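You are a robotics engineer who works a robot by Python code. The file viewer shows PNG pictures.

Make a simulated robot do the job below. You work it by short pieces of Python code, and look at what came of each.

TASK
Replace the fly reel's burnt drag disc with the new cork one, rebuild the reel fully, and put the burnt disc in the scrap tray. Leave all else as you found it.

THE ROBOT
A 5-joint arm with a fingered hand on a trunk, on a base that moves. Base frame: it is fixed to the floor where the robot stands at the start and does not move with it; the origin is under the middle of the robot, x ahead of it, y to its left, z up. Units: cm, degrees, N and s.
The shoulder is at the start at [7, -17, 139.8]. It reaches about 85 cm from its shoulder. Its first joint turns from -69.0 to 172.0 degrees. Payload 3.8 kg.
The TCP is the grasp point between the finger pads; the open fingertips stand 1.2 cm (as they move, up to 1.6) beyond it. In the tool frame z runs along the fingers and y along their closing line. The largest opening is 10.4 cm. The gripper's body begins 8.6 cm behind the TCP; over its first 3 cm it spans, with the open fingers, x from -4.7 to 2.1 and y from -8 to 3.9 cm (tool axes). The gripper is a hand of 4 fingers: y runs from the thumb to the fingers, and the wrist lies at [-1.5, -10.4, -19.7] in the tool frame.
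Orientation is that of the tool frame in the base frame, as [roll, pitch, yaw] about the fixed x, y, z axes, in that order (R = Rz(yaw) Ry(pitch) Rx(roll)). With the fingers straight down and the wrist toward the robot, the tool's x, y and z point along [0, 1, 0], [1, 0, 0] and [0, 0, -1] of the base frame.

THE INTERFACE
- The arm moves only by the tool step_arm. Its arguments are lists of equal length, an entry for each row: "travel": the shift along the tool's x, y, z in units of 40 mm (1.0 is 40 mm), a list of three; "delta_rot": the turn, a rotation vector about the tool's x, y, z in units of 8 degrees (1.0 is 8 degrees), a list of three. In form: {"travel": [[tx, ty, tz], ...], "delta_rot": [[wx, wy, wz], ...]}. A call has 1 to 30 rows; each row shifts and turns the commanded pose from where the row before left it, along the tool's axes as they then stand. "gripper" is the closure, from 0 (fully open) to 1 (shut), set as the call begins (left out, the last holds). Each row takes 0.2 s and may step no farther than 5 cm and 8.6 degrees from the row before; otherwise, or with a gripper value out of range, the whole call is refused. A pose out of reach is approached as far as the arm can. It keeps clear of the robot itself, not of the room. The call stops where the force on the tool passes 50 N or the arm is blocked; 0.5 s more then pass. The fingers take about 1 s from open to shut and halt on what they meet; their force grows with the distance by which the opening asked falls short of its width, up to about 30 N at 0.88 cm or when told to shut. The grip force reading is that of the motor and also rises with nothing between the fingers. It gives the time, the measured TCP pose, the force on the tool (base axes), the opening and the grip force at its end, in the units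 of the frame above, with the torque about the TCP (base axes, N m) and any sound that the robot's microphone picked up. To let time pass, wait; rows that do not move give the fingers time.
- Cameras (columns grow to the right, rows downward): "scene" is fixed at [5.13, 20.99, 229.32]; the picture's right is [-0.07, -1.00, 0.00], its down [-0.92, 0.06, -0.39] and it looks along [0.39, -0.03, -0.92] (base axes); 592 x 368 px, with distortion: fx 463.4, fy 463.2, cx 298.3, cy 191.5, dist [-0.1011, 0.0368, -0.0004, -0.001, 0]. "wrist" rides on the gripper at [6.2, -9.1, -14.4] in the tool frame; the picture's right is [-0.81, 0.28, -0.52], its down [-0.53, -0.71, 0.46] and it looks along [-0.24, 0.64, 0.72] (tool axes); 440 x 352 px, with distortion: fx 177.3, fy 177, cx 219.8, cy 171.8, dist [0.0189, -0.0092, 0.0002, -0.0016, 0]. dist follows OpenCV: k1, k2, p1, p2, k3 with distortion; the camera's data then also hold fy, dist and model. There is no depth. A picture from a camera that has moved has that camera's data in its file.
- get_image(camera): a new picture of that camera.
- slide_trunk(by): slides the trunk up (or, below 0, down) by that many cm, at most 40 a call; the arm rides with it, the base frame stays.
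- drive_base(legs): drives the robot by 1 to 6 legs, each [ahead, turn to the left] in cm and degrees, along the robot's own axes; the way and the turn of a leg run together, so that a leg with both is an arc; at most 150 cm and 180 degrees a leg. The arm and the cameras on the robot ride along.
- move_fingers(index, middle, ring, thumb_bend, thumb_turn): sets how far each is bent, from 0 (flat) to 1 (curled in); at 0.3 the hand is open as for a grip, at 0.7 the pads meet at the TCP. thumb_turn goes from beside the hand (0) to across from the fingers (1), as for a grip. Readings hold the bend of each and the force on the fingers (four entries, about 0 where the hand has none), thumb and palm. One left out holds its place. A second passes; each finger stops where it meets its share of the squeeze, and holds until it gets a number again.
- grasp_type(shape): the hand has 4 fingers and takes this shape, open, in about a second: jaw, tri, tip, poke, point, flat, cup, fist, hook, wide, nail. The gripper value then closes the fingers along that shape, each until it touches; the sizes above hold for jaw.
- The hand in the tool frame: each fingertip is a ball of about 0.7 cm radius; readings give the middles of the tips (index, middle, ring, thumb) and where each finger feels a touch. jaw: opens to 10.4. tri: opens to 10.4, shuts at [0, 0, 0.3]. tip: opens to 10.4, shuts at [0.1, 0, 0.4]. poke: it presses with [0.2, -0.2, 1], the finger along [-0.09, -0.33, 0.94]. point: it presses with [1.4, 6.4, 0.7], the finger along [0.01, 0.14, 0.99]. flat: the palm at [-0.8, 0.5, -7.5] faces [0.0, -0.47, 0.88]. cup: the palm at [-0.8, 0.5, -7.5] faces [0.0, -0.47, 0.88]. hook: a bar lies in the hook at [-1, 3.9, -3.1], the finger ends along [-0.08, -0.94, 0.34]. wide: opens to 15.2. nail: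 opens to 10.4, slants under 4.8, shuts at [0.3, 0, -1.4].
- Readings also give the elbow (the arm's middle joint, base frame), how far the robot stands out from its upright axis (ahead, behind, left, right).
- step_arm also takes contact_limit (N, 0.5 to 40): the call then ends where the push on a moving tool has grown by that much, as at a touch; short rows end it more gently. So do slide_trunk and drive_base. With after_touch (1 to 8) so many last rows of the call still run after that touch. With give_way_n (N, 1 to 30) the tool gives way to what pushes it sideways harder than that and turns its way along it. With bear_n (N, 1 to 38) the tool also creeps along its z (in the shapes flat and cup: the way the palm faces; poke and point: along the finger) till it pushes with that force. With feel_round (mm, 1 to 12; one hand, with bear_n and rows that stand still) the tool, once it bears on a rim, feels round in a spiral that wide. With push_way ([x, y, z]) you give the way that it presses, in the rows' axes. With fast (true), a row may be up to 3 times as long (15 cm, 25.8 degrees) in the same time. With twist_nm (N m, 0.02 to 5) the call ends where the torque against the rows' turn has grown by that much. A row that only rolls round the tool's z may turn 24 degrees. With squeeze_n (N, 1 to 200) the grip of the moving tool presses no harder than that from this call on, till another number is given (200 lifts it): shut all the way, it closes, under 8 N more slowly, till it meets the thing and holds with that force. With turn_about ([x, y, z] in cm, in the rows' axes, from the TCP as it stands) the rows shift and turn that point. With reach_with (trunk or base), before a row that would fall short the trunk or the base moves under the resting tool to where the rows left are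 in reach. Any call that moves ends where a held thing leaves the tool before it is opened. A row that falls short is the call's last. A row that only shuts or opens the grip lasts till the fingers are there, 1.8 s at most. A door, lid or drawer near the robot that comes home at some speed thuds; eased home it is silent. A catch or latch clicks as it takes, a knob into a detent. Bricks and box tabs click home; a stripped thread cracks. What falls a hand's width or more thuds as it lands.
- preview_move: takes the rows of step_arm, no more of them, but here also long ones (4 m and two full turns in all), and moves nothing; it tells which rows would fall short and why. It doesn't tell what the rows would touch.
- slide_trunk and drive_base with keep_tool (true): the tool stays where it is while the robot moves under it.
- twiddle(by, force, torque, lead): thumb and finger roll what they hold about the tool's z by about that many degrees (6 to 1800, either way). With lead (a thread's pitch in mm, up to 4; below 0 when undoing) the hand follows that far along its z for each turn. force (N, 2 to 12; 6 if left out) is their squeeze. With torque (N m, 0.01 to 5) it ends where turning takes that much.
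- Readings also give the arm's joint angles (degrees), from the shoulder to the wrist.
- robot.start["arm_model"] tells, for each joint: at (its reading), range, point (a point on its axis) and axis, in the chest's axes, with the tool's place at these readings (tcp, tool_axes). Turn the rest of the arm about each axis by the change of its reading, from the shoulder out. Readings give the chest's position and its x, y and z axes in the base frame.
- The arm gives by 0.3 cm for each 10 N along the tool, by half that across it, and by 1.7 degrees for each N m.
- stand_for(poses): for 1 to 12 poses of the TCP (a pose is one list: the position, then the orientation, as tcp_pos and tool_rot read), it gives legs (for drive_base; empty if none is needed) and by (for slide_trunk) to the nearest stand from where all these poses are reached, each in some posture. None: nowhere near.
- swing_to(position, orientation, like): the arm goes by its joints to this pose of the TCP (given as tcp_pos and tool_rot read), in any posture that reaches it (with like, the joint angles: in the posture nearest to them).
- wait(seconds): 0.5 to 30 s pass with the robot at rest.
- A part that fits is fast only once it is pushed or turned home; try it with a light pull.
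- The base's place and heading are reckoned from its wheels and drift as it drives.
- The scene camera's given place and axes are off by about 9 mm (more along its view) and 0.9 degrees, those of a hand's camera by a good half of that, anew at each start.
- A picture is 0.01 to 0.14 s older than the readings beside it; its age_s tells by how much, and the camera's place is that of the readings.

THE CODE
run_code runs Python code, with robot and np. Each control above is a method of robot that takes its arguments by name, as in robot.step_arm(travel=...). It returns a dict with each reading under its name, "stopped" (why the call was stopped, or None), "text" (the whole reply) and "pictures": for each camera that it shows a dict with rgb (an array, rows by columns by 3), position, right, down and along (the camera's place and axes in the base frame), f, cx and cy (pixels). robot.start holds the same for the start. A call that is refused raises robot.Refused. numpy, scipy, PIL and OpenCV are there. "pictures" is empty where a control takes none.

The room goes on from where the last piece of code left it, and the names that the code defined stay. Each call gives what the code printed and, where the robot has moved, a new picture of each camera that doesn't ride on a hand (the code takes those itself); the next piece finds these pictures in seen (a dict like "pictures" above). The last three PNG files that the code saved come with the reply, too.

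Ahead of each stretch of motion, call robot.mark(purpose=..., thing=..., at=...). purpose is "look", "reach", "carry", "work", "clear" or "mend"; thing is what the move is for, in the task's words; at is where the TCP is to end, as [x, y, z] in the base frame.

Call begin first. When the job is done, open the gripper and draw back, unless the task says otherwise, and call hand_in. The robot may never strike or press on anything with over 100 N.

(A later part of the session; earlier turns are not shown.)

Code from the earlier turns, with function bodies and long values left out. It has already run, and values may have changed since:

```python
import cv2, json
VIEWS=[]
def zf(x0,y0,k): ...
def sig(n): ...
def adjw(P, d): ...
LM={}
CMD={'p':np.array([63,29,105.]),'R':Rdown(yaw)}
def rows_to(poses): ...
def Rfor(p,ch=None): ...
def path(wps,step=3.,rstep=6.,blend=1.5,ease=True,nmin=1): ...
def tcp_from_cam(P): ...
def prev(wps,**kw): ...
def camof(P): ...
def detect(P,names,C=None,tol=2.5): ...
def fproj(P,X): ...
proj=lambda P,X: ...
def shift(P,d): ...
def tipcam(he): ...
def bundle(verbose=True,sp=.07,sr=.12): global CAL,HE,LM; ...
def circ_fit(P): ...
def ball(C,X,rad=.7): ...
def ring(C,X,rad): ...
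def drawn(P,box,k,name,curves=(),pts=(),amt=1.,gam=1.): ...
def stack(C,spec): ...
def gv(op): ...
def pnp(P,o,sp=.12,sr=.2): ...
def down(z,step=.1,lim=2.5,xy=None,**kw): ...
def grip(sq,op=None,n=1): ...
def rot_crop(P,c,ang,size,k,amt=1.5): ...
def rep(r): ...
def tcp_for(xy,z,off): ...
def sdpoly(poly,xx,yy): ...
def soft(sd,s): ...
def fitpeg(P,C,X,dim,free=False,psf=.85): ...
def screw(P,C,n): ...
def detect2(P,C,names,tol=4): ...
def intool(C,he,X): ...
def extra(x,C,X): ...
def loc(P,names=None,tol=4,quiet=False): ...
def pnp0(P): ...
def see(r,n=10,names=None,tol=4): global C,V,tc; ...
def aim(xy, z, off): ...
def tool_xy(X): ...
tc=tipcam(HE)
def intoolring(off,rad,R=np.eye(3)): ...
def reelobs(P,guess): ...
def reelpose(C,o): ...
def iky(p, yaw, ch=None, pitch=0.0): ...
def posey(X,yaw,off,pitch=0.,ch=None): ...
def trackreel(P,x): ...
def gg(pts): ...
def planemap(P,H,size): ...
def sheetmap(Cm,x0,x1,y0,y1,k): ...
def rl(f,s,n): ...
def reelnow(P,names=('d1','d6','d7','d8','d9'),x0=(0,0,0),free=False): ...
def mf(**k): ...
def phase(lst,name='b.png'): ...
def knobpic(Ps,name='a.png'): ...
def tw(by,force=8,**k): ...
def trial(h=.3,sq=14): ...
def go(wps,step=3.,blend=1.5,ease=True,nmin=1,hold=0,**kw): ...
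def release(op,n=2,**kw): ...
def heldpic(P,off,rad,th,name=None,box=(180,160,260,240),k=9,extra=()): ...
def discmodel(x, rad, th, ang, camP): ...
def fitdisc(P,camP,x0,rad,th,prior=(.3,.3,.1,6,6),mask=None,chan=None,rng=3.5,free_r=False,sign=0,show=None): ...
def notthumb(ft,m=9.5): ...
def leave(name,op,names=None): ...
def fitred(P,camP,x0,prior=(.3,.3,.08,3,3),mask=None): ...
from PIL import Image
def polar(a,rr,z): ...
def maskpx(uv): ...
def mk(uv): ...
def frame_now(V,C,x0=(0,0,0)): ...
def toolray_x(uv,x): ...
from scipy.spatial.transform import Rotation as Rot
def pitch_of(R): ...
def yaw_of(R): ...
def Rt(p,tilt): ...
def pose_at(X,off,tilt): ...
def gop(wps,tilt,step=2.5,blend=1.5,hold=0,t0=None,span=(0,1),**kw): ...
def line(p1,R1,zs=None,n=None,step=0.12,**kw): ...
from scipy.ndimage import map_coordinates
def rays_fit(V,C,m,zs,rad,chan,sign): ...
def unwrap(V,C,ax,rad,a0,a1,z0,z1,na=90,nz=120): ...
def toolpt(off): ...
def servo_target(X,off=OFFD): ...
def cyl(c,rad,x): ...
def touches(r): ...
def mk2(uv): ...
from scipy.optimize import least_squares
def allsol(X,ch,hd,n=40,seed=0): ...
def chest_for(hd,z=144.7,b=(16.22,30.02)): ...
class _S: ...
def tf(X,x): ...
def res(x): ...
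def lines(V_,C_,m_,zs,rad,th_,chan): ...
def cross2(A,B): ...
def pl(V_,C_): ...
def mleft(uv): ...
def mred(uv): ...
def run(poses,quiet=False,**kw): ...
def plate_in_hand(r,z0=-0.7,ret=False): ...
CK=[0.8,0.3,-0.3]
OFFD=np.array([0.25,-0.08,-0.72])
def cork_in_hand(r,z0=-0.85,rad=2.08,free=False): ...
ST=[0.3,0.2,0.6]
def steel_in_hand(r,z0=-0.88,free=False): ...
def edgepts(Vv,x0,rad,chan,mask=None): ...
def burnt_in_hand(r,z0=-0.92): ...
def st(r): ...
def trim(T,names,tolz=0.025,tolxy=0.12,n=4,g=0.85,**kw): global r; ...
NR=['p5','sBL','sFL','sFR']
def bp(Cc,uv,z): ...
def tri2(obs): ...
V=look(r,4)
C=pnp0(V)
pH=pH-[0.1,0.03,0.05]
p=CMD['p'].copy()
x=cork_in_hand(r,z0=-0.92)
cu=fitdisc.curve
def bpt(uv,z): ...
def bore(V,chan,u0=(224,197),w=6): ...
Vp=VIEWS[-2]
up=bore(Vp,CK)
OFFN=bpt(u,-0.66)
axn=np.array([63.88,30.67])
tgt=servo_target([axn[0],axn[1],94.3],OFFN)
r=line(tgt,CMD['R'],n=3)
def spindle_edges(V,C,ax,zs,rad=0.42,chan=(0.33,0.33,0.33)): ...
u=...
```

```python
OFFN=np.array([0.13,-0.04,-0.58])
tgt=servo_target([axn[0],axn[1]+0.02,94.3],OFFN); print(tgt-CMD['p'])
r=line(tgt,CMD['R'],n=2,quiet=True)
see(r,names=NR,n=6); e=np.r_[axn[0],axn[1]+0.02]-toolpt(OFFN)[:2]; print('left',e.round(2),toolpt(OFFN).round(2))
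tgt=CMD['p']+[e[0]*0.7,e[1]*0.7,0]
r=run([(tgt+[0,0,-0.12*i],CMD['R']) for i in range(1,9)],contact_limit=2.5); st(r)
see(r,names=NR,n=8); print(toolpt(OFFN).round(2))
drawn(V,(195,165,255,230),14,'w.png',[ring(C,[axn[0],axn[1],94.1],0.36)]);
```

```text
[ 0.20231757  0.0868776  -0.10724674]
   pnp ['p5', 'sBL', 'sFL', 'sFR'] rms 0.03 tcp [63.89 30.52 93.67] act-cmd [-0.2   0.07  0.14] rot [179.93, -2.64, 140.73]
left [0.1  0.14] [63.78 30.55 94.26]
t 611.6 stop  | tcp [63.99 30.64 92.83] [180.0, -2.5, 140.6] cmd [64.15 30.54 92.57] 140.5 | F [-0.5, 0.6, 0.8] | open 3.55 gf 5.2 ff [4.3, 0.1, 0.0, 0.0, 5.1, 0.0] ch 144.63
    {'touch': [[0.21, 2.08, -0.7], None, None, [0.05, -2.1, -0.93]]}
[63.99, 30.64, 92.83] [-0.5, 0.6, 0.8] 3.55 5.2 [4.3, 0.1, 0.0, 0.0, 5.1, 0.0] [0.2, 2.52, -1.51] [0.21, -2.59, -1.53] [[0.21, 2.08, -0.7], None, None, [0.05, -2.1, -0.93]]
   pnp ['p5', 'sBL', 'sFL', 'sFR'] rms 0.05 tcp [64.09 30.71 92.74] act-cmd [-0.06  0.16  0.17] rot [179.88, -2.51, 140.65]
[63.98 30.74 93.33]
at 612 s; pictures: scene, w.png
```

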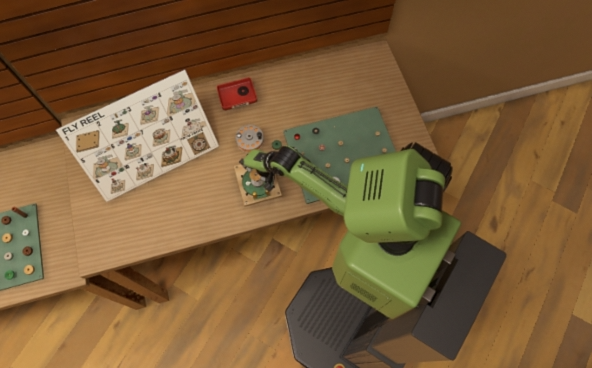

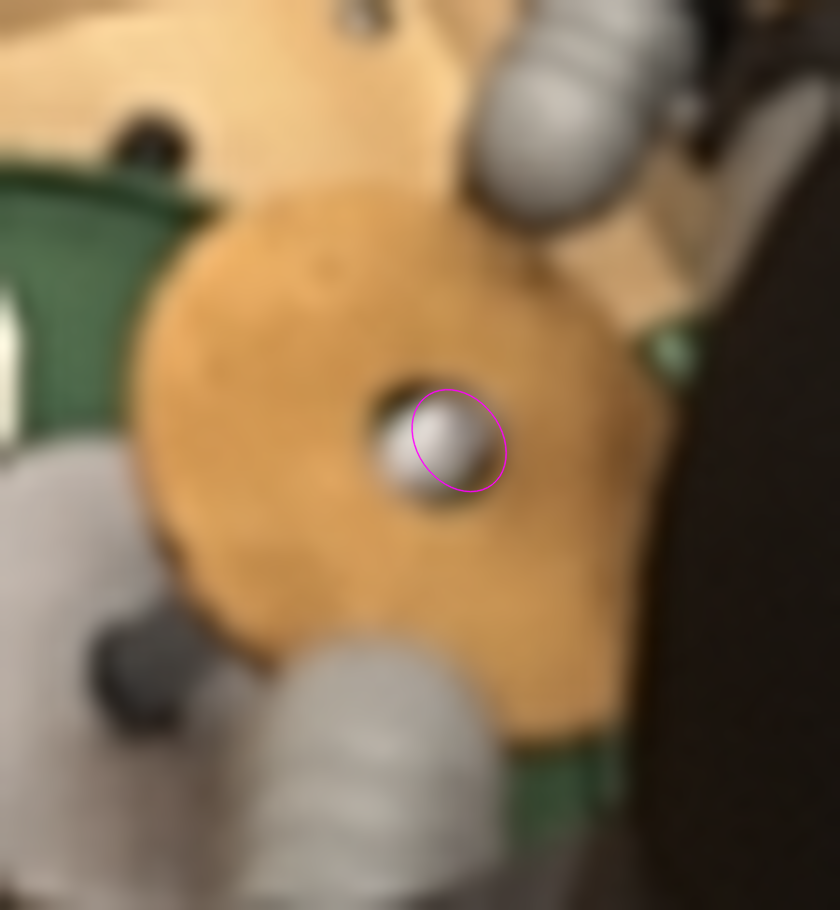

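```python
tgt=servo_target([axn[0],axn[1],89.2],OFFN); print(tgt)
p=CMD['p'].copy(); Rr=Rt(tgt,-2.5)
zs=np.r_[np.arange(p[2]-0.2,91.3,-0.2),np.arange(91.1,tgt[2]+0.1,-0.35),tgt[2]]
r=run([(np.r_[tgt[:2],z],Rr) for z in zs],contact_limit=3); st(r)
see(r,names=NR,n=8); x=cork_in_hand(r,z0=-0.82); print(toolpt(OFFN).round(2))
drawn(V,(165,155,265,245),9,'w.png',[fitdisc.curve]);
```

```text
[64.05174896 30.47142999 88.44430194]
t 614.9 stop  | tcp [63.89 30.53 88.71] [180.0, -2.6, 140.2] cmd [64.05 30.47 88.44] 140.0 | F [0.6, 1.1, 0.3] | open 3.56 gf 4.8 ff [5.1, 0.0, 0.0, 0.1, 5.4, 0.0] ch 144.63
    {'touch': [[0.31, 2.1, -0.82], None, None, [-0.05, -2.1, -0.86]]}
[63.89, 30.53, 88.71] [0.6, 1.1, 0.3] 3.56 4.8 [5.1, 0.0, 0.0, 0.1, 5.4, 0.0] [0.2, 2.52, -1.51] [0.21, -2.59, -1.53] [[0.31, 2.1, -0.82], None, None, [-0.05, -2.1, -0.86]]
   pnp ['p5', 'sFL', 'sFR'] rms 0.07 tcp [64.04 30.56 88.73] act-cmd [-0.01  0.09  0.28] rot [179.9, -2.77, 140.31]
   disc [ 0.21 -0.05 -0.82] tilt [ 4.2 -0.9] r 2.08 n 46 med 0.16
[63.93 30.59 89.31]
at 615 s; pictures: scene, w.png
```

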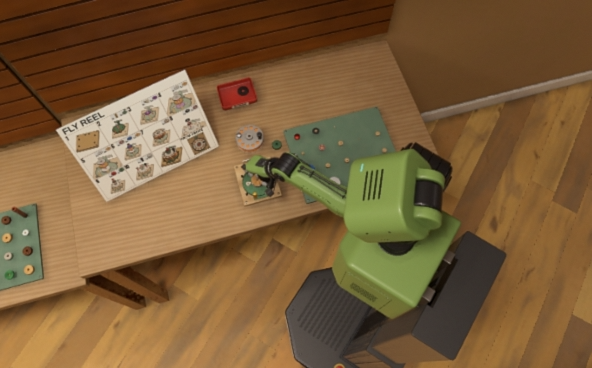

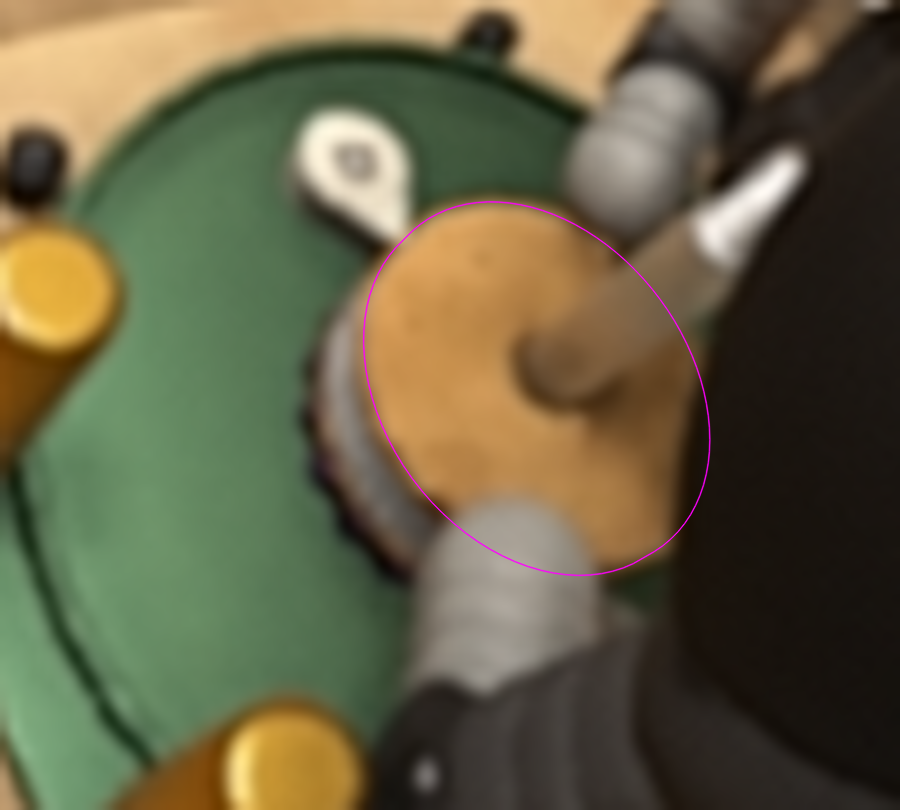

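```python
r=line(CMD['p']+[-0.03,0.03,-0.3],CMD['R'],n=2,quiet=True); st(r)
robot.mark(purpose="clear",thing="new cork drag disc",at=list(CMD['p']))
r=release(4.4,n=2); st(r)
see(r,names=NR,n=8)
x=fitdisc(V,C,np.array([63.88,30.65,89.13]),2.08,0.2,prior=(0.4,0.4,0.01,10,10),chan=CK,sign=-1,free_r=True,mask=notthumb(r['fingertips']))
drawn(V,(165,155,265,245),9,'w.png',[fitdisc.curve]);
```

```text
[63.95, 30.54, 88.19] [0.3, -0.1, 0.5] 3.56 5.1 [4.7, 0.0, 0.1, 0.0, 5.9, 0.1] [0.2, 2.52, -1.51] [0.21, -2.59, -1.53] [[0.31, 2.16, -0.7], None, None, [0.06, -2.08, -0.82]]
[63.96, 30.53, 88.21] [0.17, -0.06, 0.17] 4.33 0.0 [0.0, 0.0, 0.1, 0.1, 0.0, 0.0] [0.11, 2.92, -1.43] [0.06, -3.02, -1.52] None
   pnp ['p5', 'sFL', 'sFR'] rms 0.07 tcp [64.06 30.54 88.29] act-cmd [0.03 0.04 0.15] rot [180.0, -2.74, 140.3]
   disc [63.84 30.59 89.13] tilt [-1.4  1.8] r 2.06 n 50 med 0.10
at 617 s; pictures: scene, w.png
```

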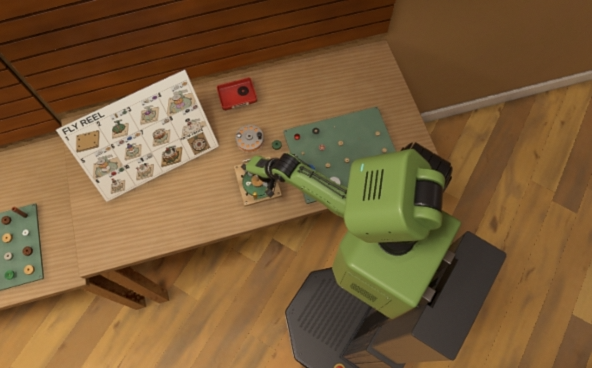

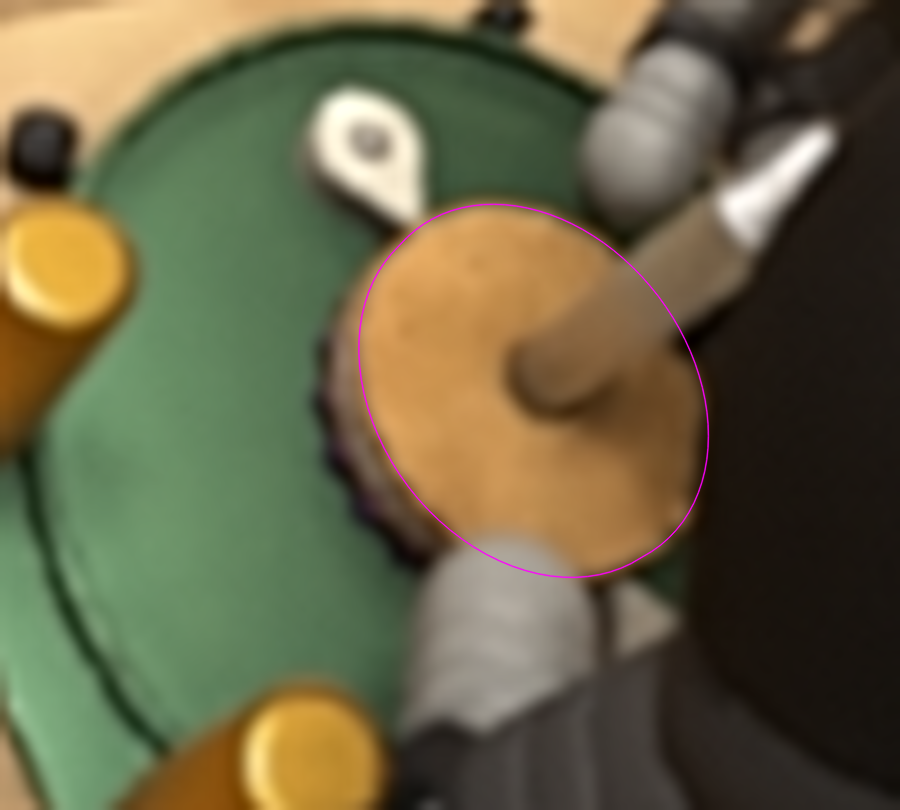

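```python
pH,RH=pose_at([61.58,5.41,88.8],[0.25,-0.08,-0.72],-2.3); pH=pH-[0,0.08,0.05]; print(pH,yaw_of(RH))
robot.mark(purpose="reach",thing="upper steel drag disc",at=list(pH-[0,0,1.0]))
p=CMD['p'].copy()
r=line([p[0]+0.03,p[1],92.0],Rt([p[0],p[1],92.0],-2.4),step=0.9,quiet=True)
r=gop([[p[0]+0.03,p[1],94.6],[63.0,21.0,94.3],[pH[0]+0.1,pH[1]+1.5,90.5],pH],-2.3,step=2.6,blend=1.2,hold=1)
N12=['mFL','p10','p11','sFR']
see(r,names=N12,n=8)
ST2=[0.5,-0.2,0.5]
x=fitdisc(V,C,np.array([61.58,5.41,88.05]),2.09,0.2,prior=(0.4,0.4,0.01,3,3),chan=ST2,sign=-1,free_r=True,mask=notthumb(r['fingertips']))
print('OFFD at',toolpt(OFFD).round(2))
drawn(V,(165,155,265,255),9,'w.png',[fitdisc.curve],pts=proj(C,[LM['p12']+[0,0,0.45]]));
```

```text
[61.77436518  5.19801906 88.02054595] 125.91424286371601
t 621.7 stop  | tcp [61.78  5.15 88.17] [-179.7, -2.4, 125.9] cmd [61.77  5.2  88.02] 125.9 | F [0.5, -0.1, 0.4] | open 4.33 gf 0.0 ff [0.0, 0.0, 0.1, 0.0, 0.0, 0.0] ch 144.63
   pnp ['mFL', 'p10'] rms 0.02 tcp [61.66  5.18 88.29] act-cmd [-0.12 -0.02  0.27] rot [-179.72, -2.37, 125.96]
   disc [61.51  5.41 88.05] tilt [-0.1  0.5] r 2.03 n 76 med 0.13
OFFD at [61.47  5.31 89.02]
at 622 s; pictures: scene, w.png
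```

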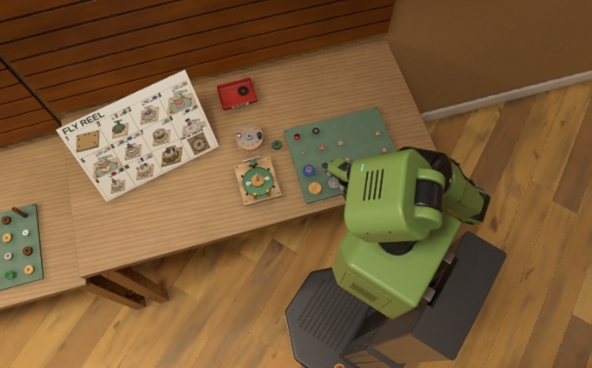

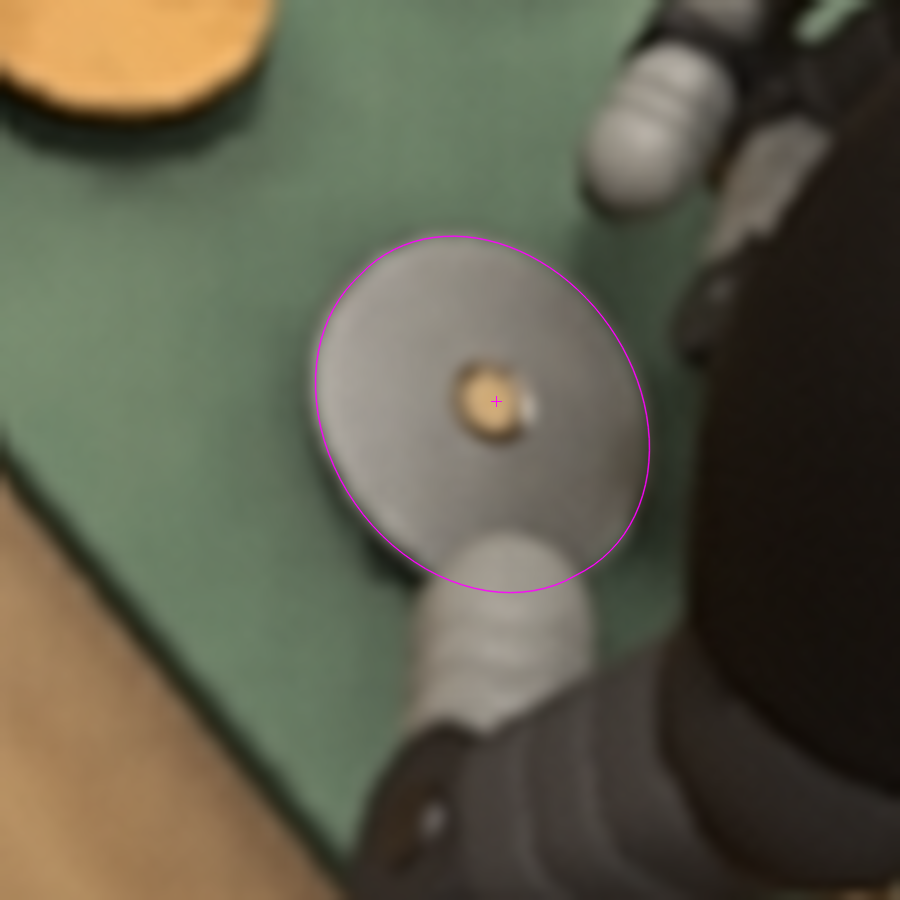

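```python
XC=np.array([61.53,5.41,88.03])
T=XC-C['tR']@np.array([0.26,-0.06,-1.02])
tgt=CMD['p']+(T-C['tp'])
r=line(tgt,CMD['R'],step=0.3,quiet=True)
see(r,names=N12); print(T)
trim(T,N12,tolz=0.07,tolxy=0.18,n=1,g=0.9)
x=fitdisc(V,C,XC,2.05,0.2,prior=(0.4,0.4,0.01,3,3),chan=ST2,sign=-1,mask=notthumb(r['fingertips'])); print(tool_xy(x[:3]))
r=run([(CMD['p'],CMD['R'])]*2,gripper=gv(3.1),squeeze_n=5,quiet=True); st(r)
see(r,names=N12,n=6)
def steel_in_hand(r,z0=-0.88,free=False,chan=ST2):
    return fitdisc(V,tc,np.array([0.25,-0.05,z0,0,0]),2.05,0.2,prior=(0.5,0.5,0.3 if free else 0.01,30,30),chan=chan,sign=-1,mask=notthumb(r['fingertips']))
x=steel_in_hand(r,-0.95)
drawn(V,(170,150,270,250),8,'w.png',[fitdisc.curve]);
```

```text
pnp ['mFL', 'p10', 'sFR'] rms 0.07 tcp [61.8   5.26 86.88] act-cmd [-0.02 -0.03  0.15] rot [-179.78, -2.43, 126.07]
[61.70218794  5.26618279 86.99982141]
   pnp ['mFL', 'p10'] rms 0.01 tcp [61.81  5.28 86.92] act-cmd [-0.01 -0.01  0.08] rot [-179.76, -2.4, 125.95]
   disc [61.53  5.41 88.03] tilt [-1.9 -0.2] r 2.05 n 55 med 0.08
[ 0.32 -0.15 -1.1 ]
[61.77, 5.17, 87.01] [-0.23, -0.22, 1.01] 3.53 4.7 [5.7, 0.0, 0.1, 0.0, 5.5, 0.1] [0.09, 2.39, -1.43] [0.15, -2.64, -1.46] [[0.03, 2.03, -0.93], None, None, [0.21, -2.09, -0.93]]
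   pnp ['mFL', 'p10'] rms 0.01 tcp [61.78  5.28 87.01] act-cmd [-0.04 -0.01  0.17] rot [-179.81, -2.36, 125.95]
   disc [ 0.3  -0.1  -0.95] tilt [ 2.1 -4. ] r 2.05 n 46 med 0.11
at 625 s; pictures: scene, w.png
```

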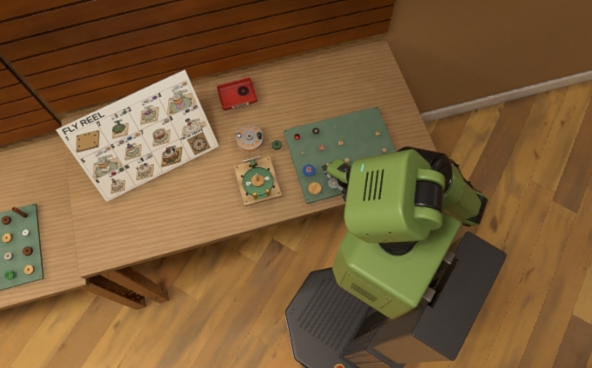

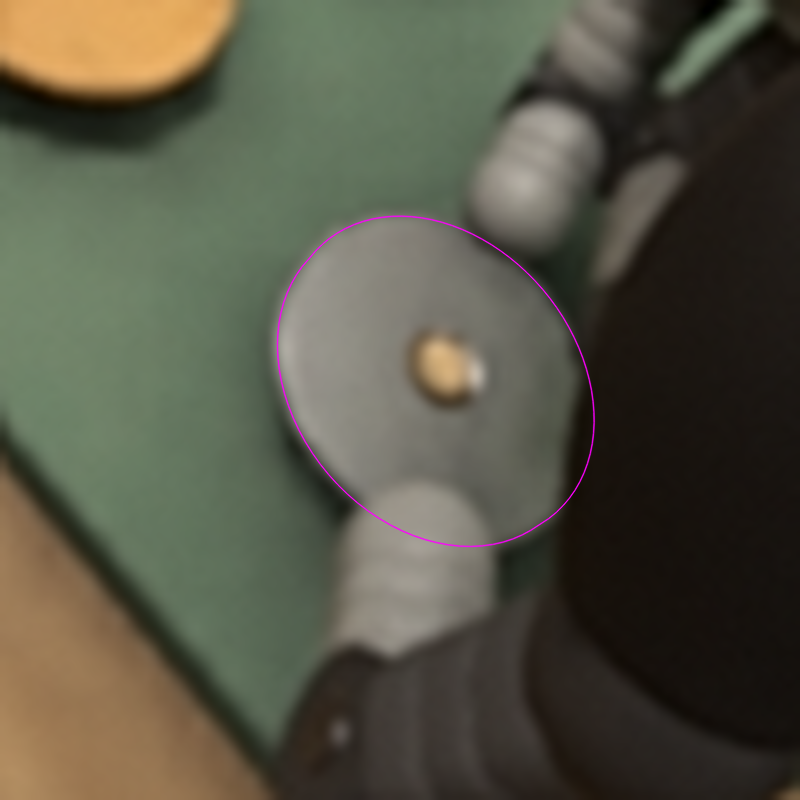

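```python
robot.mark(purpose="carry",thing="upper steel drag disc",at=[64.05,30.5,88.5])
r=line(CMD['p']+[0,0,1.3],CMD['R'],step=0.25,quiet=True); st(r)
see(r,names=N12,n=6); x=steel_in_hand(r,-0.92)
r=robot.wait(seconds=1.0); st(r)
see(r,names=N12,n=6); x=steel_in_hand(r,-0.92); xf=steel_in_hand(r,-0.92,free=True)
drawn(V,(170,150,270,250),8,'w.png',[fitdisc.curve]);
```

```text
t 626.1 stop stopped in row 4: the held thing left the tool; the commanded pose is  | tcp [61.67  5.44 87.41] [-179.7, -2.3, 125.8] cmd [61.67  5.44 87.41] 125.8 | F [-0.2, -0.1, 0.7] | open 3.05 gf 0.1 ff [0.0, 0.0, 0.0, 0.0, 0.1, 0.0] ch 144.74
[61.67, 5.44, 87.41] [-0.2, -0.1, 0.7] 3.05 0.1 [0.0, 0.0, 0.0, 0.0, 0.1, 0.0] [0.1, 2.29, -1.39] [0.14, -2.26, -1.44] None
   pnp ['mFL', 'p10'] rms 0.01 tcp [61.74  5.37 87.51] act-cmd [ 0.07 -0.07  0.1 ] rot [-179.77, -2.42, 126.01]
   disc [ 0.39  0.19 -0.92] tilt [10.3 -7.2] r 2.05 n 37 med 0.08
[61.66, 5.39, 87.41] [0.15, 0.21, 0.22] 3.16 0.0 [0.0, 0.0, 0.1, 0.0, 0.0, 0.1] [0.1, 2.29, -1.39] [0.16, -2.46, -1.51] None
   pnp ['mFL', 'p10'] rms 0.01 tcp [61.74  5.32 87.49] act-cmd [ 0.07 -0.12  0.08] rot [-179.72, -2.38, 125.99]
   disc [ 0.29  0.17 -0.92] tilt [ 26.7 -15.2] r 2.05 n 24 med 0.10
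   disc [ 0.19  0.3  -0.6 ] tilt [ 28.7 -14.4] r 2.05 n 24 med 0.08
at 627 s; pictures: scene, w.png
```

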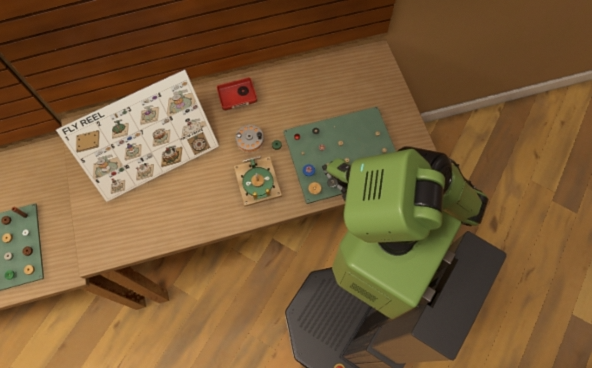

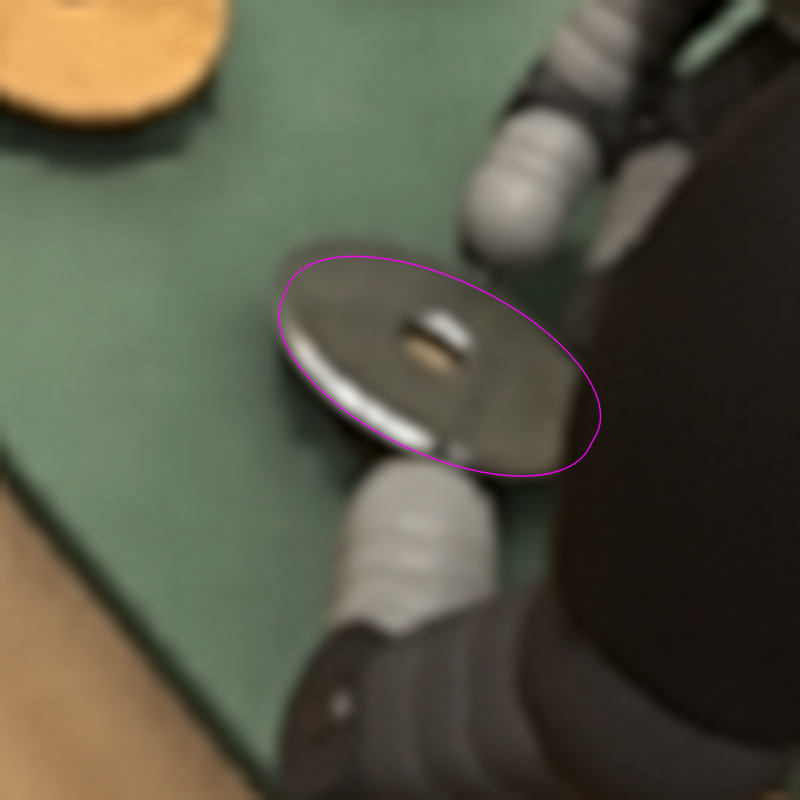

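```python
r=robot.wait(seconds=1.0); st(r)
see(r,names=N12,n=10)
x=fitdisc(V,C,np.array([61.8,5.7,88.2,-10,25]),2.05,0.2,prior=(0.6,0.6,0.4,40,40),chan=[0.6,-0.6,0.2],sign=-1,mask=notthumb(r['fingertips']))
a=drawn(V,(180,160,260,230),10,None,[fitdisc.curve],pts=proj(C,[LM['p12']+[0,0,0.45],LM['p12']]),gam=0.7)
b=drawn(V,(180,160,260,230),10,None,[],gam=0.7)
Image.fromarray(np.vstack([a,b])).save('w.png')
```

```text
[61.66, 5.39, 87.41] [0.0, -0.26, 0.08] 3.16 0.1 [0.0, 0.0, 0.0, 0.1, 0.0, 0.1] [0.1, 2.29, -1.39] [0.16, -2.46, -1.51] None
   pnp ['mFL', 'p10'] rms 0.01 tcp [61.74  5.32 87.5 ] act-cmd [ 0.07 -0.12  0.09] rot [-179.72, -2.38, 126.0]
   disc [62.11  5.75 87.25] tilt [-25.2  25.5] r 2.05 n 21 med 0.16
at 628 s; pictures: scene, w.png
```

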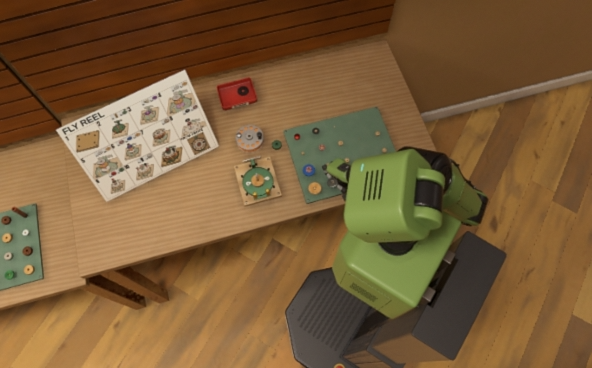

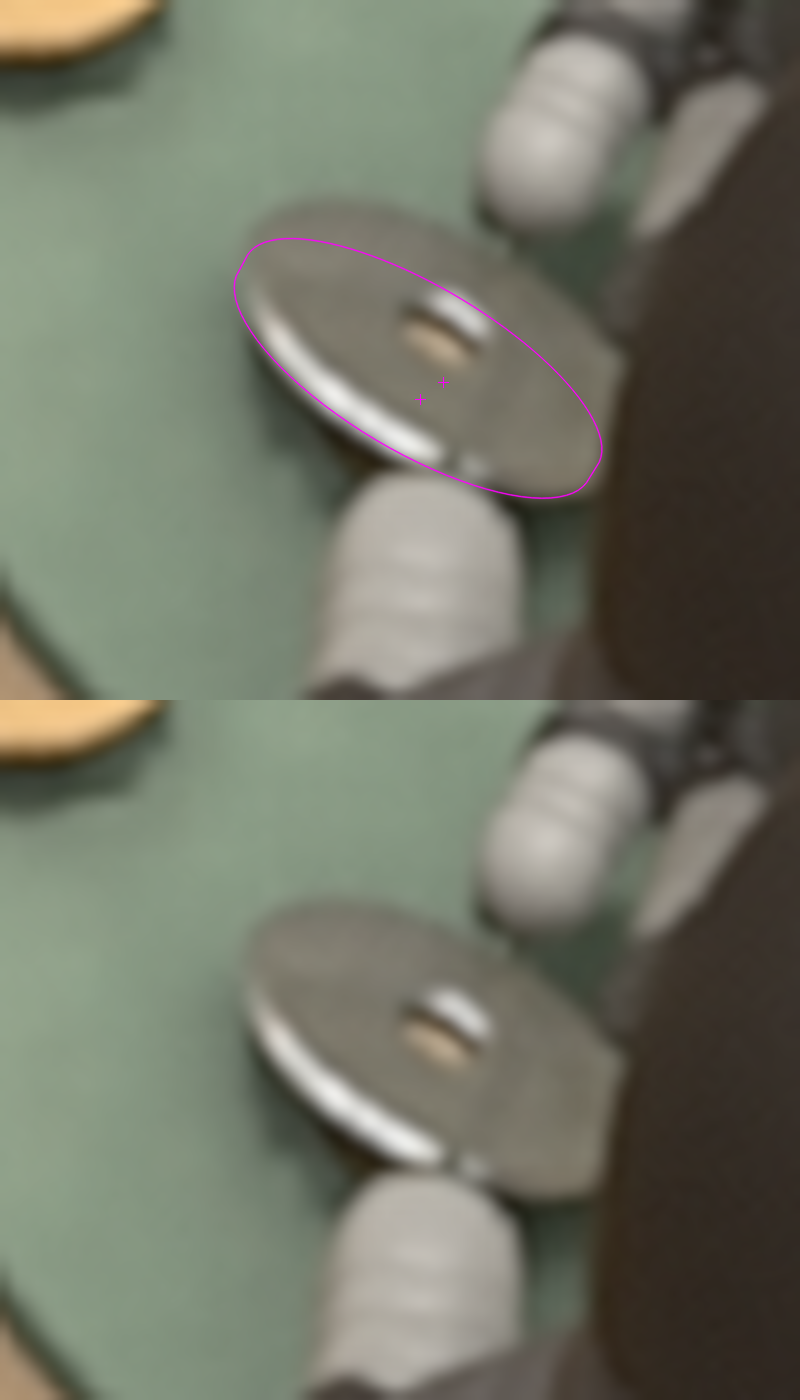

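```python
pts=np.array([(243,265),(270,215),(330,198),(390,203),(440,222),(530,272),(580,315),(620,352),(252,325),(290,380),(350,428),(420,466),(540,498),(590,485)])/10+[180,160]-0.45
ang=np.radians(np.arange(0,360,1.))
def res(y):
    Q,d=discmodel(y,2.05,0.22,ang,C); uv=proj(C,Q)
    e=np.min(np.linalg.norm(pts[:,None]-uv[None],axis=2),1)
    Rr=Rot.from_rotvec(np.radians([y[3],y[4],0])).as_matrix(); low=y[2]-2.05*np.sqrt(1-Rr[2,2]**2)
    return np.r_[e/0.4,(low-87.05)/0.05]
o=least_squares(res,[62.1,5.9,88.0,-17,22],diff_step=1e-3,x_scale=[1,1,1,20,20]); y=o.x
n=Rot.from_rotvec(np.radians([y[3],y[4],0])).apply([0,0,1])
print(y.round(2),'rms',np.sqrt(np.mean(o.fun**2)).round(2),'slope %.1f'%np.degrees(np.arccos(n[2])),'down dir %.1f'%np.degrees(np.arctan2(n[1],n[0])))
d=y[:2]-LM['p12'][:2]; print('offset',d.round(2),np.linalg.norm(d).round(2),np.degrees(np.arctan2(d[1],d[0])).round(1),'tool',tool_xy(y[:3]),'pin in tool',tool_xy(LM['p12']))
drawn(V,(180,160,260,230),10,'w.png',[proj(C,discmodel(y,2.05,0.22,np.linspace(0,6.283,90),C)[0])],pts=pts,gam=0.7);
```

```text
[ 61.92   5.78  87.98 -22.32  15.38] rms 0.64 slope 27.1 down dir 55.4
offset [0.4  0.38] 0.55 43.2 tool [ 0.28  0.41 -0.48] pin in tool [ 0.21 -0.13 -0.33]
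at 628 s; pictures: w.png
```

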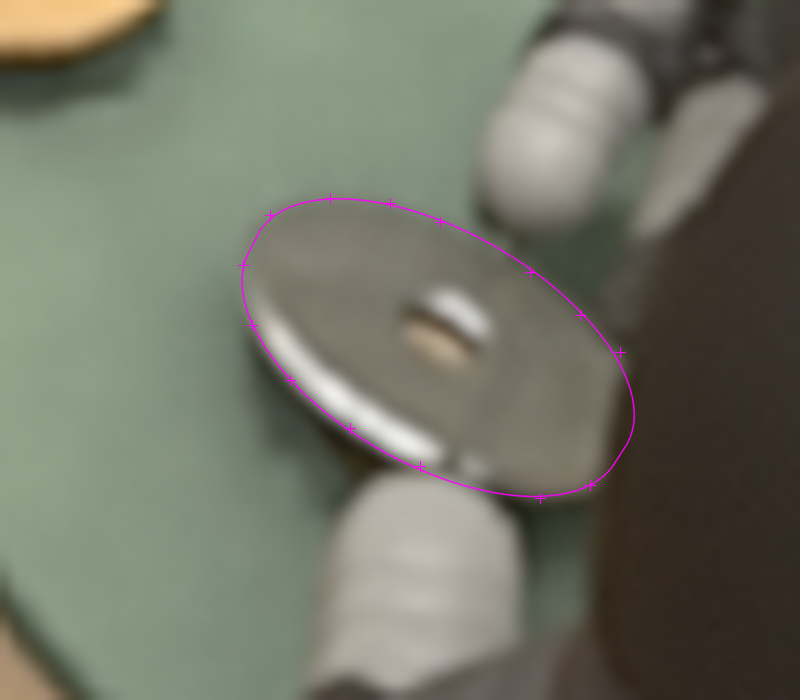

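```python
pin=LM['p12'].copy()
T=np.array([pin[0],pin[1],86.55]); T[:2]-= (C['tR']@np.array([0.15,-0.2,-1.0]))[:2]
robot.mark(purpose="mend",thing="upper steel drag disc",at=list(T))
tgt=CMD['p']+(T-C['tp']); Rr=Rt(tgt,-2.3); p=CMD['p'].copy()
r=run([(p+(tgt-p)*u,Rr) for u in (0,0.15,0.4,0.65,0.85,1)],gripper=gv(4.7),squeeze_n=200,contact_limit=3); st(r)
see(r,names=N12,n=6); print('pin in tool',tool_xy(LM['p12']),'disc',tool_xy(y[:3]))
drawn(V,(180,150,270,240),9,'w.png',[proj(C,discmodel(y,2.05,0.22,np.linspace(0,6.283,90),C)[0])],gam=0.7);
```

```text
t 629.7 stop  | tcp [61.67  5.45 86.44] [-179.6, -2.3, 126.0] cmd [61.67  5.55 86.46] 126.4 | F [0.4, 0.0, 0.7] | open 4.67 gf 0.0 ff [0.0, 0.1, 0.0, 0.0, 0.0, 0.1] ch 144.74
[61.67, 5.45, 86.44] [0.4, 0.0, 0.7] 4.67 0.0 [0.0, 0.1, 0.0, 0.0, 0.0, 0.1] [0.08, 3.11, -1.38] [0.09, -3.11, -1.51] None
   pnp ['mFL', 'p10'] rms 0.01 tcp [61.72  5.37 86.46] act-cmd [ 0.04 -0.18 -0.  ] rot [-179.59, -2.25, 126.0]
pin in tool [ 0.2  -0.14 -1.36] disc [ 0.28  0.4  -1.52]
at 630 s; pictures: scene, w.png
```

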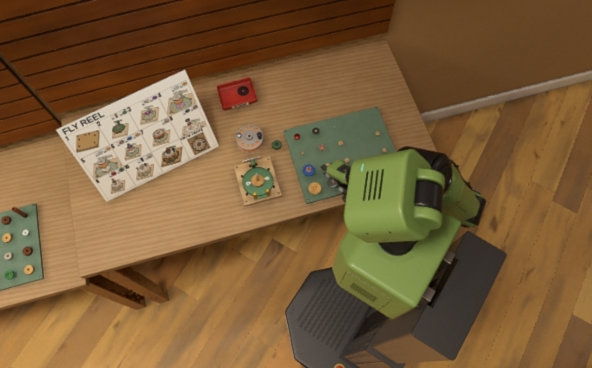

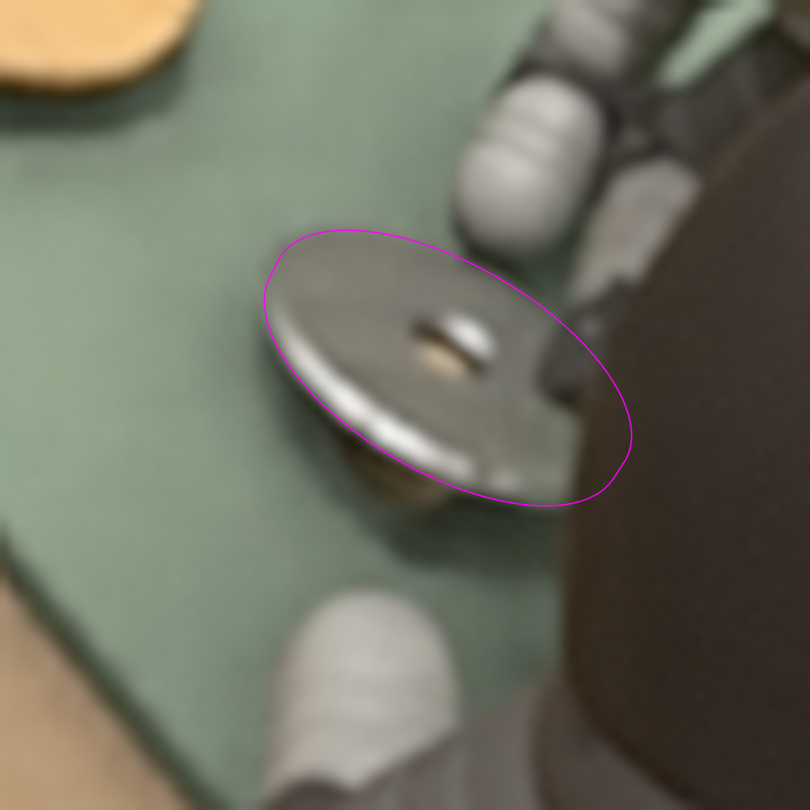

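```python
dv=np.array([np.cos(np.radians(220)),np.sin(np.radians(220)),0])
r=line(CMD['p']+0.8*dv+[0,0,0.04],CMD['R'],step=0.1,contact_limit=2.5); st(r)
see(r,names=N12,n=6); print('pin in tool',tool_xy(LM['p12']))
drawn(V,(180,150,270,240),9,'w.png',[],pts=proj(C,[LM['p12']+[0,0,0.45]]),gam=0.7);
```

```text
t 631.9 stop  | tcp [61.13  4.84 86.61] [-179.4, -2.6, 126.2] cmd [61.06  5.03 86.5 ] 126.4 | F [0.4, 0.6, -0.1] | open 4.7 gf 0.1 ff [0.2, 0.0, 0.0, 0.0, 0.0, 0.0] ch 144.74
[61.13, 4.84, 86.61] [0.4, 0.6, -0.1] 4.7 0.1 [0.2, 0.0, 0.0, 0.0, 0.0, 0.0] [0.08, 3.11, -1.38] [0.09, -3.11, -1.51] None
   pnp ['mFL', 'p10'] rms 0.01 tcp [61.29  4.89 86.53] act-cmd [ 0.23 -0.14  0.03] rot [-179.46, -2.64, 126.2]
pin in tool [ 0.34  0.47 -1.29]
at 632 s; pictures: scene, w.png
```

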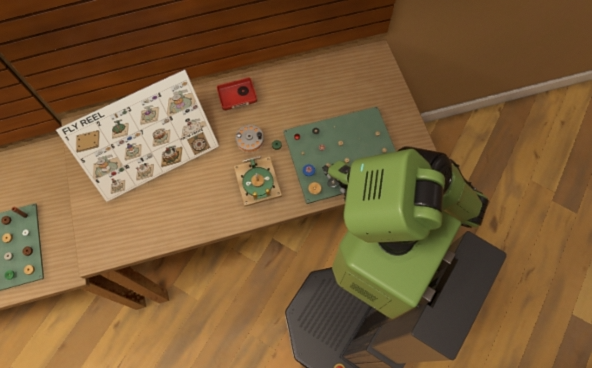

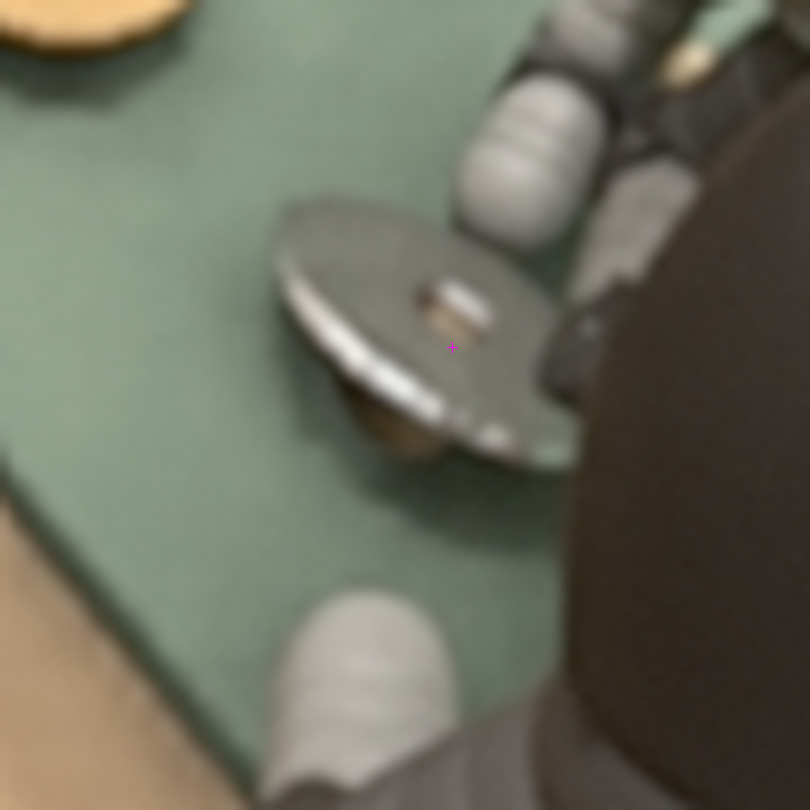

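```python
dv=np.array([np.cos(np.radians(216)),np.sin(np.radians(216)),0])
r=line(CMD['p']+0.42*dv+[0,0,0.1],CMD['R'],step=0.08,contact_limit=2.5); st(r)
see(r,names=N12,n=6); print('pin in tool',tool_xy(LM['p12']))
drawn(V,(180,150,270,240),9,'w.png',[],pts=proj(C,[LM['p12']+[0,0,0.45]]),gam=0.7);
```

```text
t 633.3 stop  | tcp [60.89  4.62 86.5 ] [-179.4, -2.7, 126.1] cmd [60.72  4.79 86.6 ] 126.4 | F [-0.1, 0.5, 0.3] | open 4.74 gf 0.0 ff [0.9, 0.1, 0.0, 0.0, 0.0, 0.1] ch 144.74
    {'touch': [[-0.07, 2.81, -0.67], None, None, None]}
[60.89, 4.62, 86.5] [-0.1, 0.5, 0.3] 4.74 0.0 [0.9, 0.1, 0.0, 0.0, 0.0, 0.1] [0.08, 3.11, -1.38] [0.09, -3.11, -1.51] [[-0.07, 2.81, -0.67], None, None, None]
   pnp ['mFL', 'p10'] rms 0.01 tcp [60.97  4.62 86.62] act-cmd [ 0.25 -0.16  0.02] rot [-179.37, -2.77, 126.25]
pin in tool [ 0.36  0.89 -1.2 ]
at 633 s; pictures: scene, w.png
```

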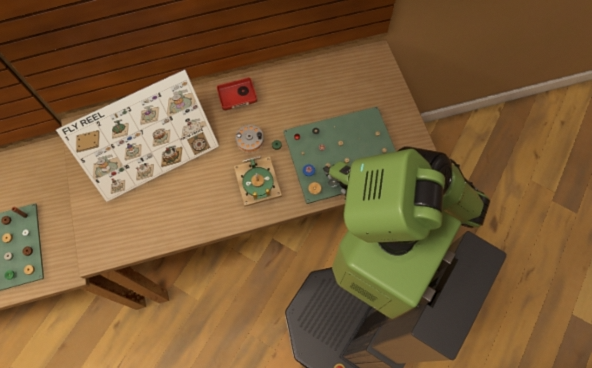

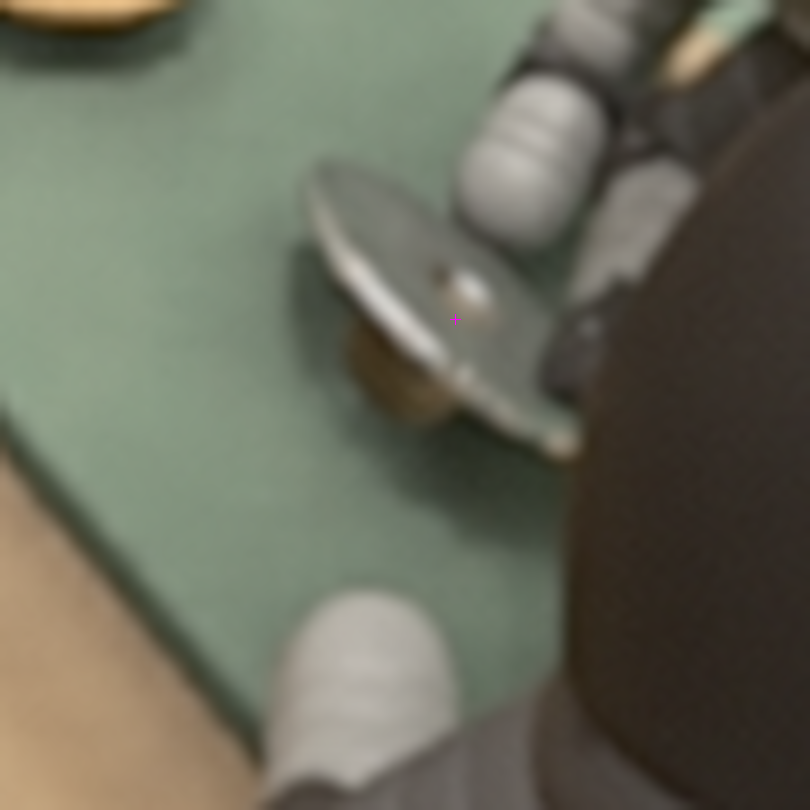

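```python
ov=-dv; p=CMD['p'].copy(); poses=[]
for a in np.radians(np.linspace(38,-8,9)[1:]):
    poses.append((p+ov*1.27*(np.cos(a)-np.cos(np.radians(38)))+[0,0,1.27*(np.sin(np.radians(38))-np.sin(a))],CMD['R']))
poses.append((poses[-1][0]+0.35*ov,CMD['R']))
r=run(poses,contact_limit=3); st(r)
see(r,names=N12,n=6); print('pin in tool',tool_xy(LM['p12']))
drawn(V,(180,150,270,240),9,'w.png',[],pts=proj(C,[LM['p12']+[0,0,0.45]]),gam=0.7);
```

```text
t 635.6 stop  | tcp [61.35  4.94 87.59] [-179.5, -2.4, 126.1] cmd [61.21  5.14 87.56] 126.4 | F [-0.6, 0.0, 0.1] | open 4.76 gf 0.0 ff [0.0, 0.0, 0.0, 0.1, 0.0, 0.0] ch 144.74
[61.35, 4.94, 87.59] [-0.6, 0.0, 0.1] 4.76 0.0 [0.0, 0.0, 0.0, 0.1, 0.0, 0.0] [0.08, 3.11, -1.38] [0.09, -3.11, -1.51] None
   pnp ['mFL', 'p10'] rms 0.02 tcp [61.21  4.86 87.64] act-cmd [-0.   -0.28  0.08] rot [-179.41, -2.53, 126.12]
pin in tool [ 0.26  0.57 -0.18]
at 636 s; pictures: scene, w.png
```

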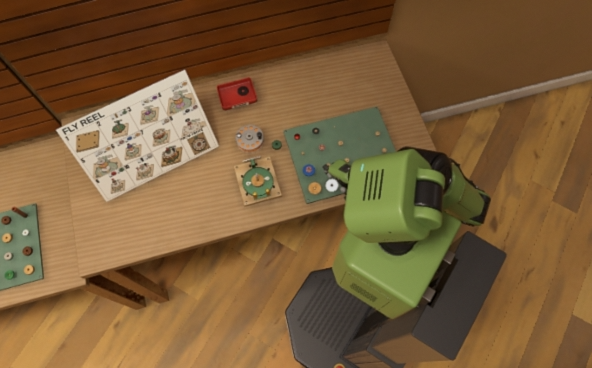

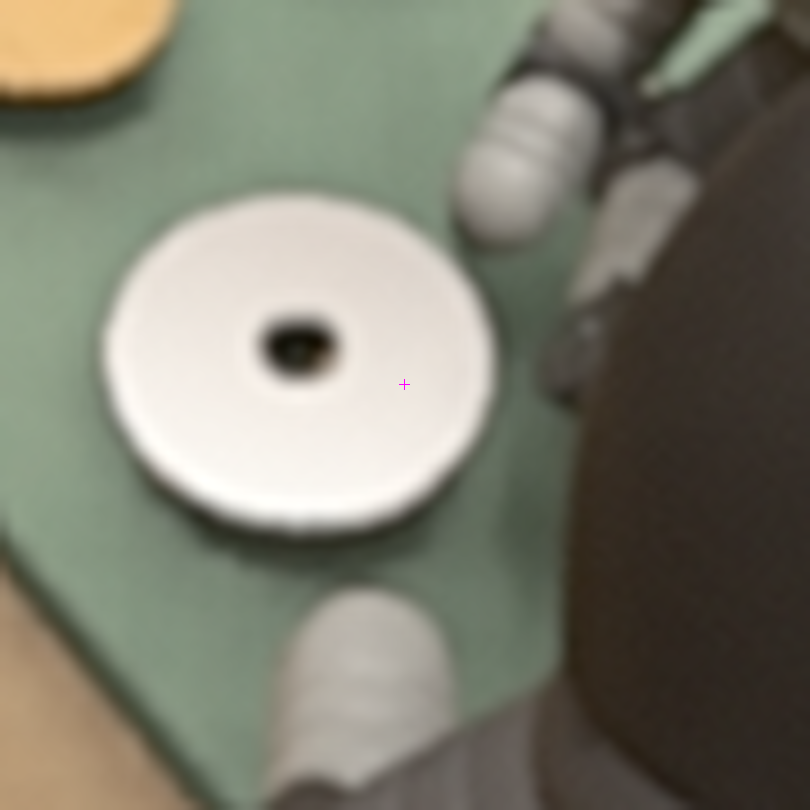

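```python
r=robot.wait(seconds=0.5); see(r,names=N12,n=8)
WH=[0.5,0,0.5]
x=fitdisc(V,C,np.array([60.6,6.2,87.8,-17,-17]),2.05,0.2,prior=(0.8,0.8,0.4,40,40),chan=WH,sign=-1,rng=6)
E=fitdisc.E.copy()
def res(y):
    Q,d=discmodel(y,y[5],0.1,ang,C); uv=proj(C,Q)
    e=np.min(np.linalg.norm(E[:,None]-uv[None],axis=2),1)
    Rr=Rot.from_rotvec(np.radians([y[3],y[4],0])).as_matrix(); low=y[2]-0.1-2.05*np.sqrt(1-Rr[2,2]**2)
    return np.r_[e/0.4,(low-87.05)/0.02,(y[5]-2.08)/0.1]
o=least_squares(res,np.r_[x,2.08],diff_step=1e-4,x_scale=[1,1,1,20,20,1]); y=o.x
n=Rot.from_rotvec(np.radians([y[3],y[4],0])).apply([0,0,1])
print(y.round(2),'rms',np.sqrt(np.mean(o.fun**2)).round(2),'slope %.1f'%np.degrees(np.arccos(n[2])),'down dir %.1f'%np.degrees(np.arctan2(n[1],n[0])))
d=y[:2]-LM['p12'][:2]; print('offset',d.round(2),np.linalg.norm(d).round(2),np.degrees(np.arctan2(d[1],d[0])).round(1),'tool',tool_xy(y[:3]))
drawn(V,(180,150,270,240),9,'w.png',[proj(C,discmodel(y[:5],y[5],0.1,np.linspace(0,6.283,90),C)[0]),ring(C,LM['p12'],0.86)]);
```

```text
pnp ['mFL', 'p10'] rms 0.02 tcp [61.3   4.88 87.68] act-cmd [ 0.09 -0.26  0.12] rot [-179.48, -2.52, 126.14]
   disc [60.79  6.25 87.94] tilt [-18.4 -14.2] r 2.05 n 90 med 0.07
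[ 60.8    6.27  87.96 -17.69 -14.92   2.06] rms 0.39 slope 23.1 down dir 130.2
offset [-0.72  0.87] 1.12 129.7 tool [ 1.42  0.42 -0.21]
at 636 s; pictures: scene, w.png
```

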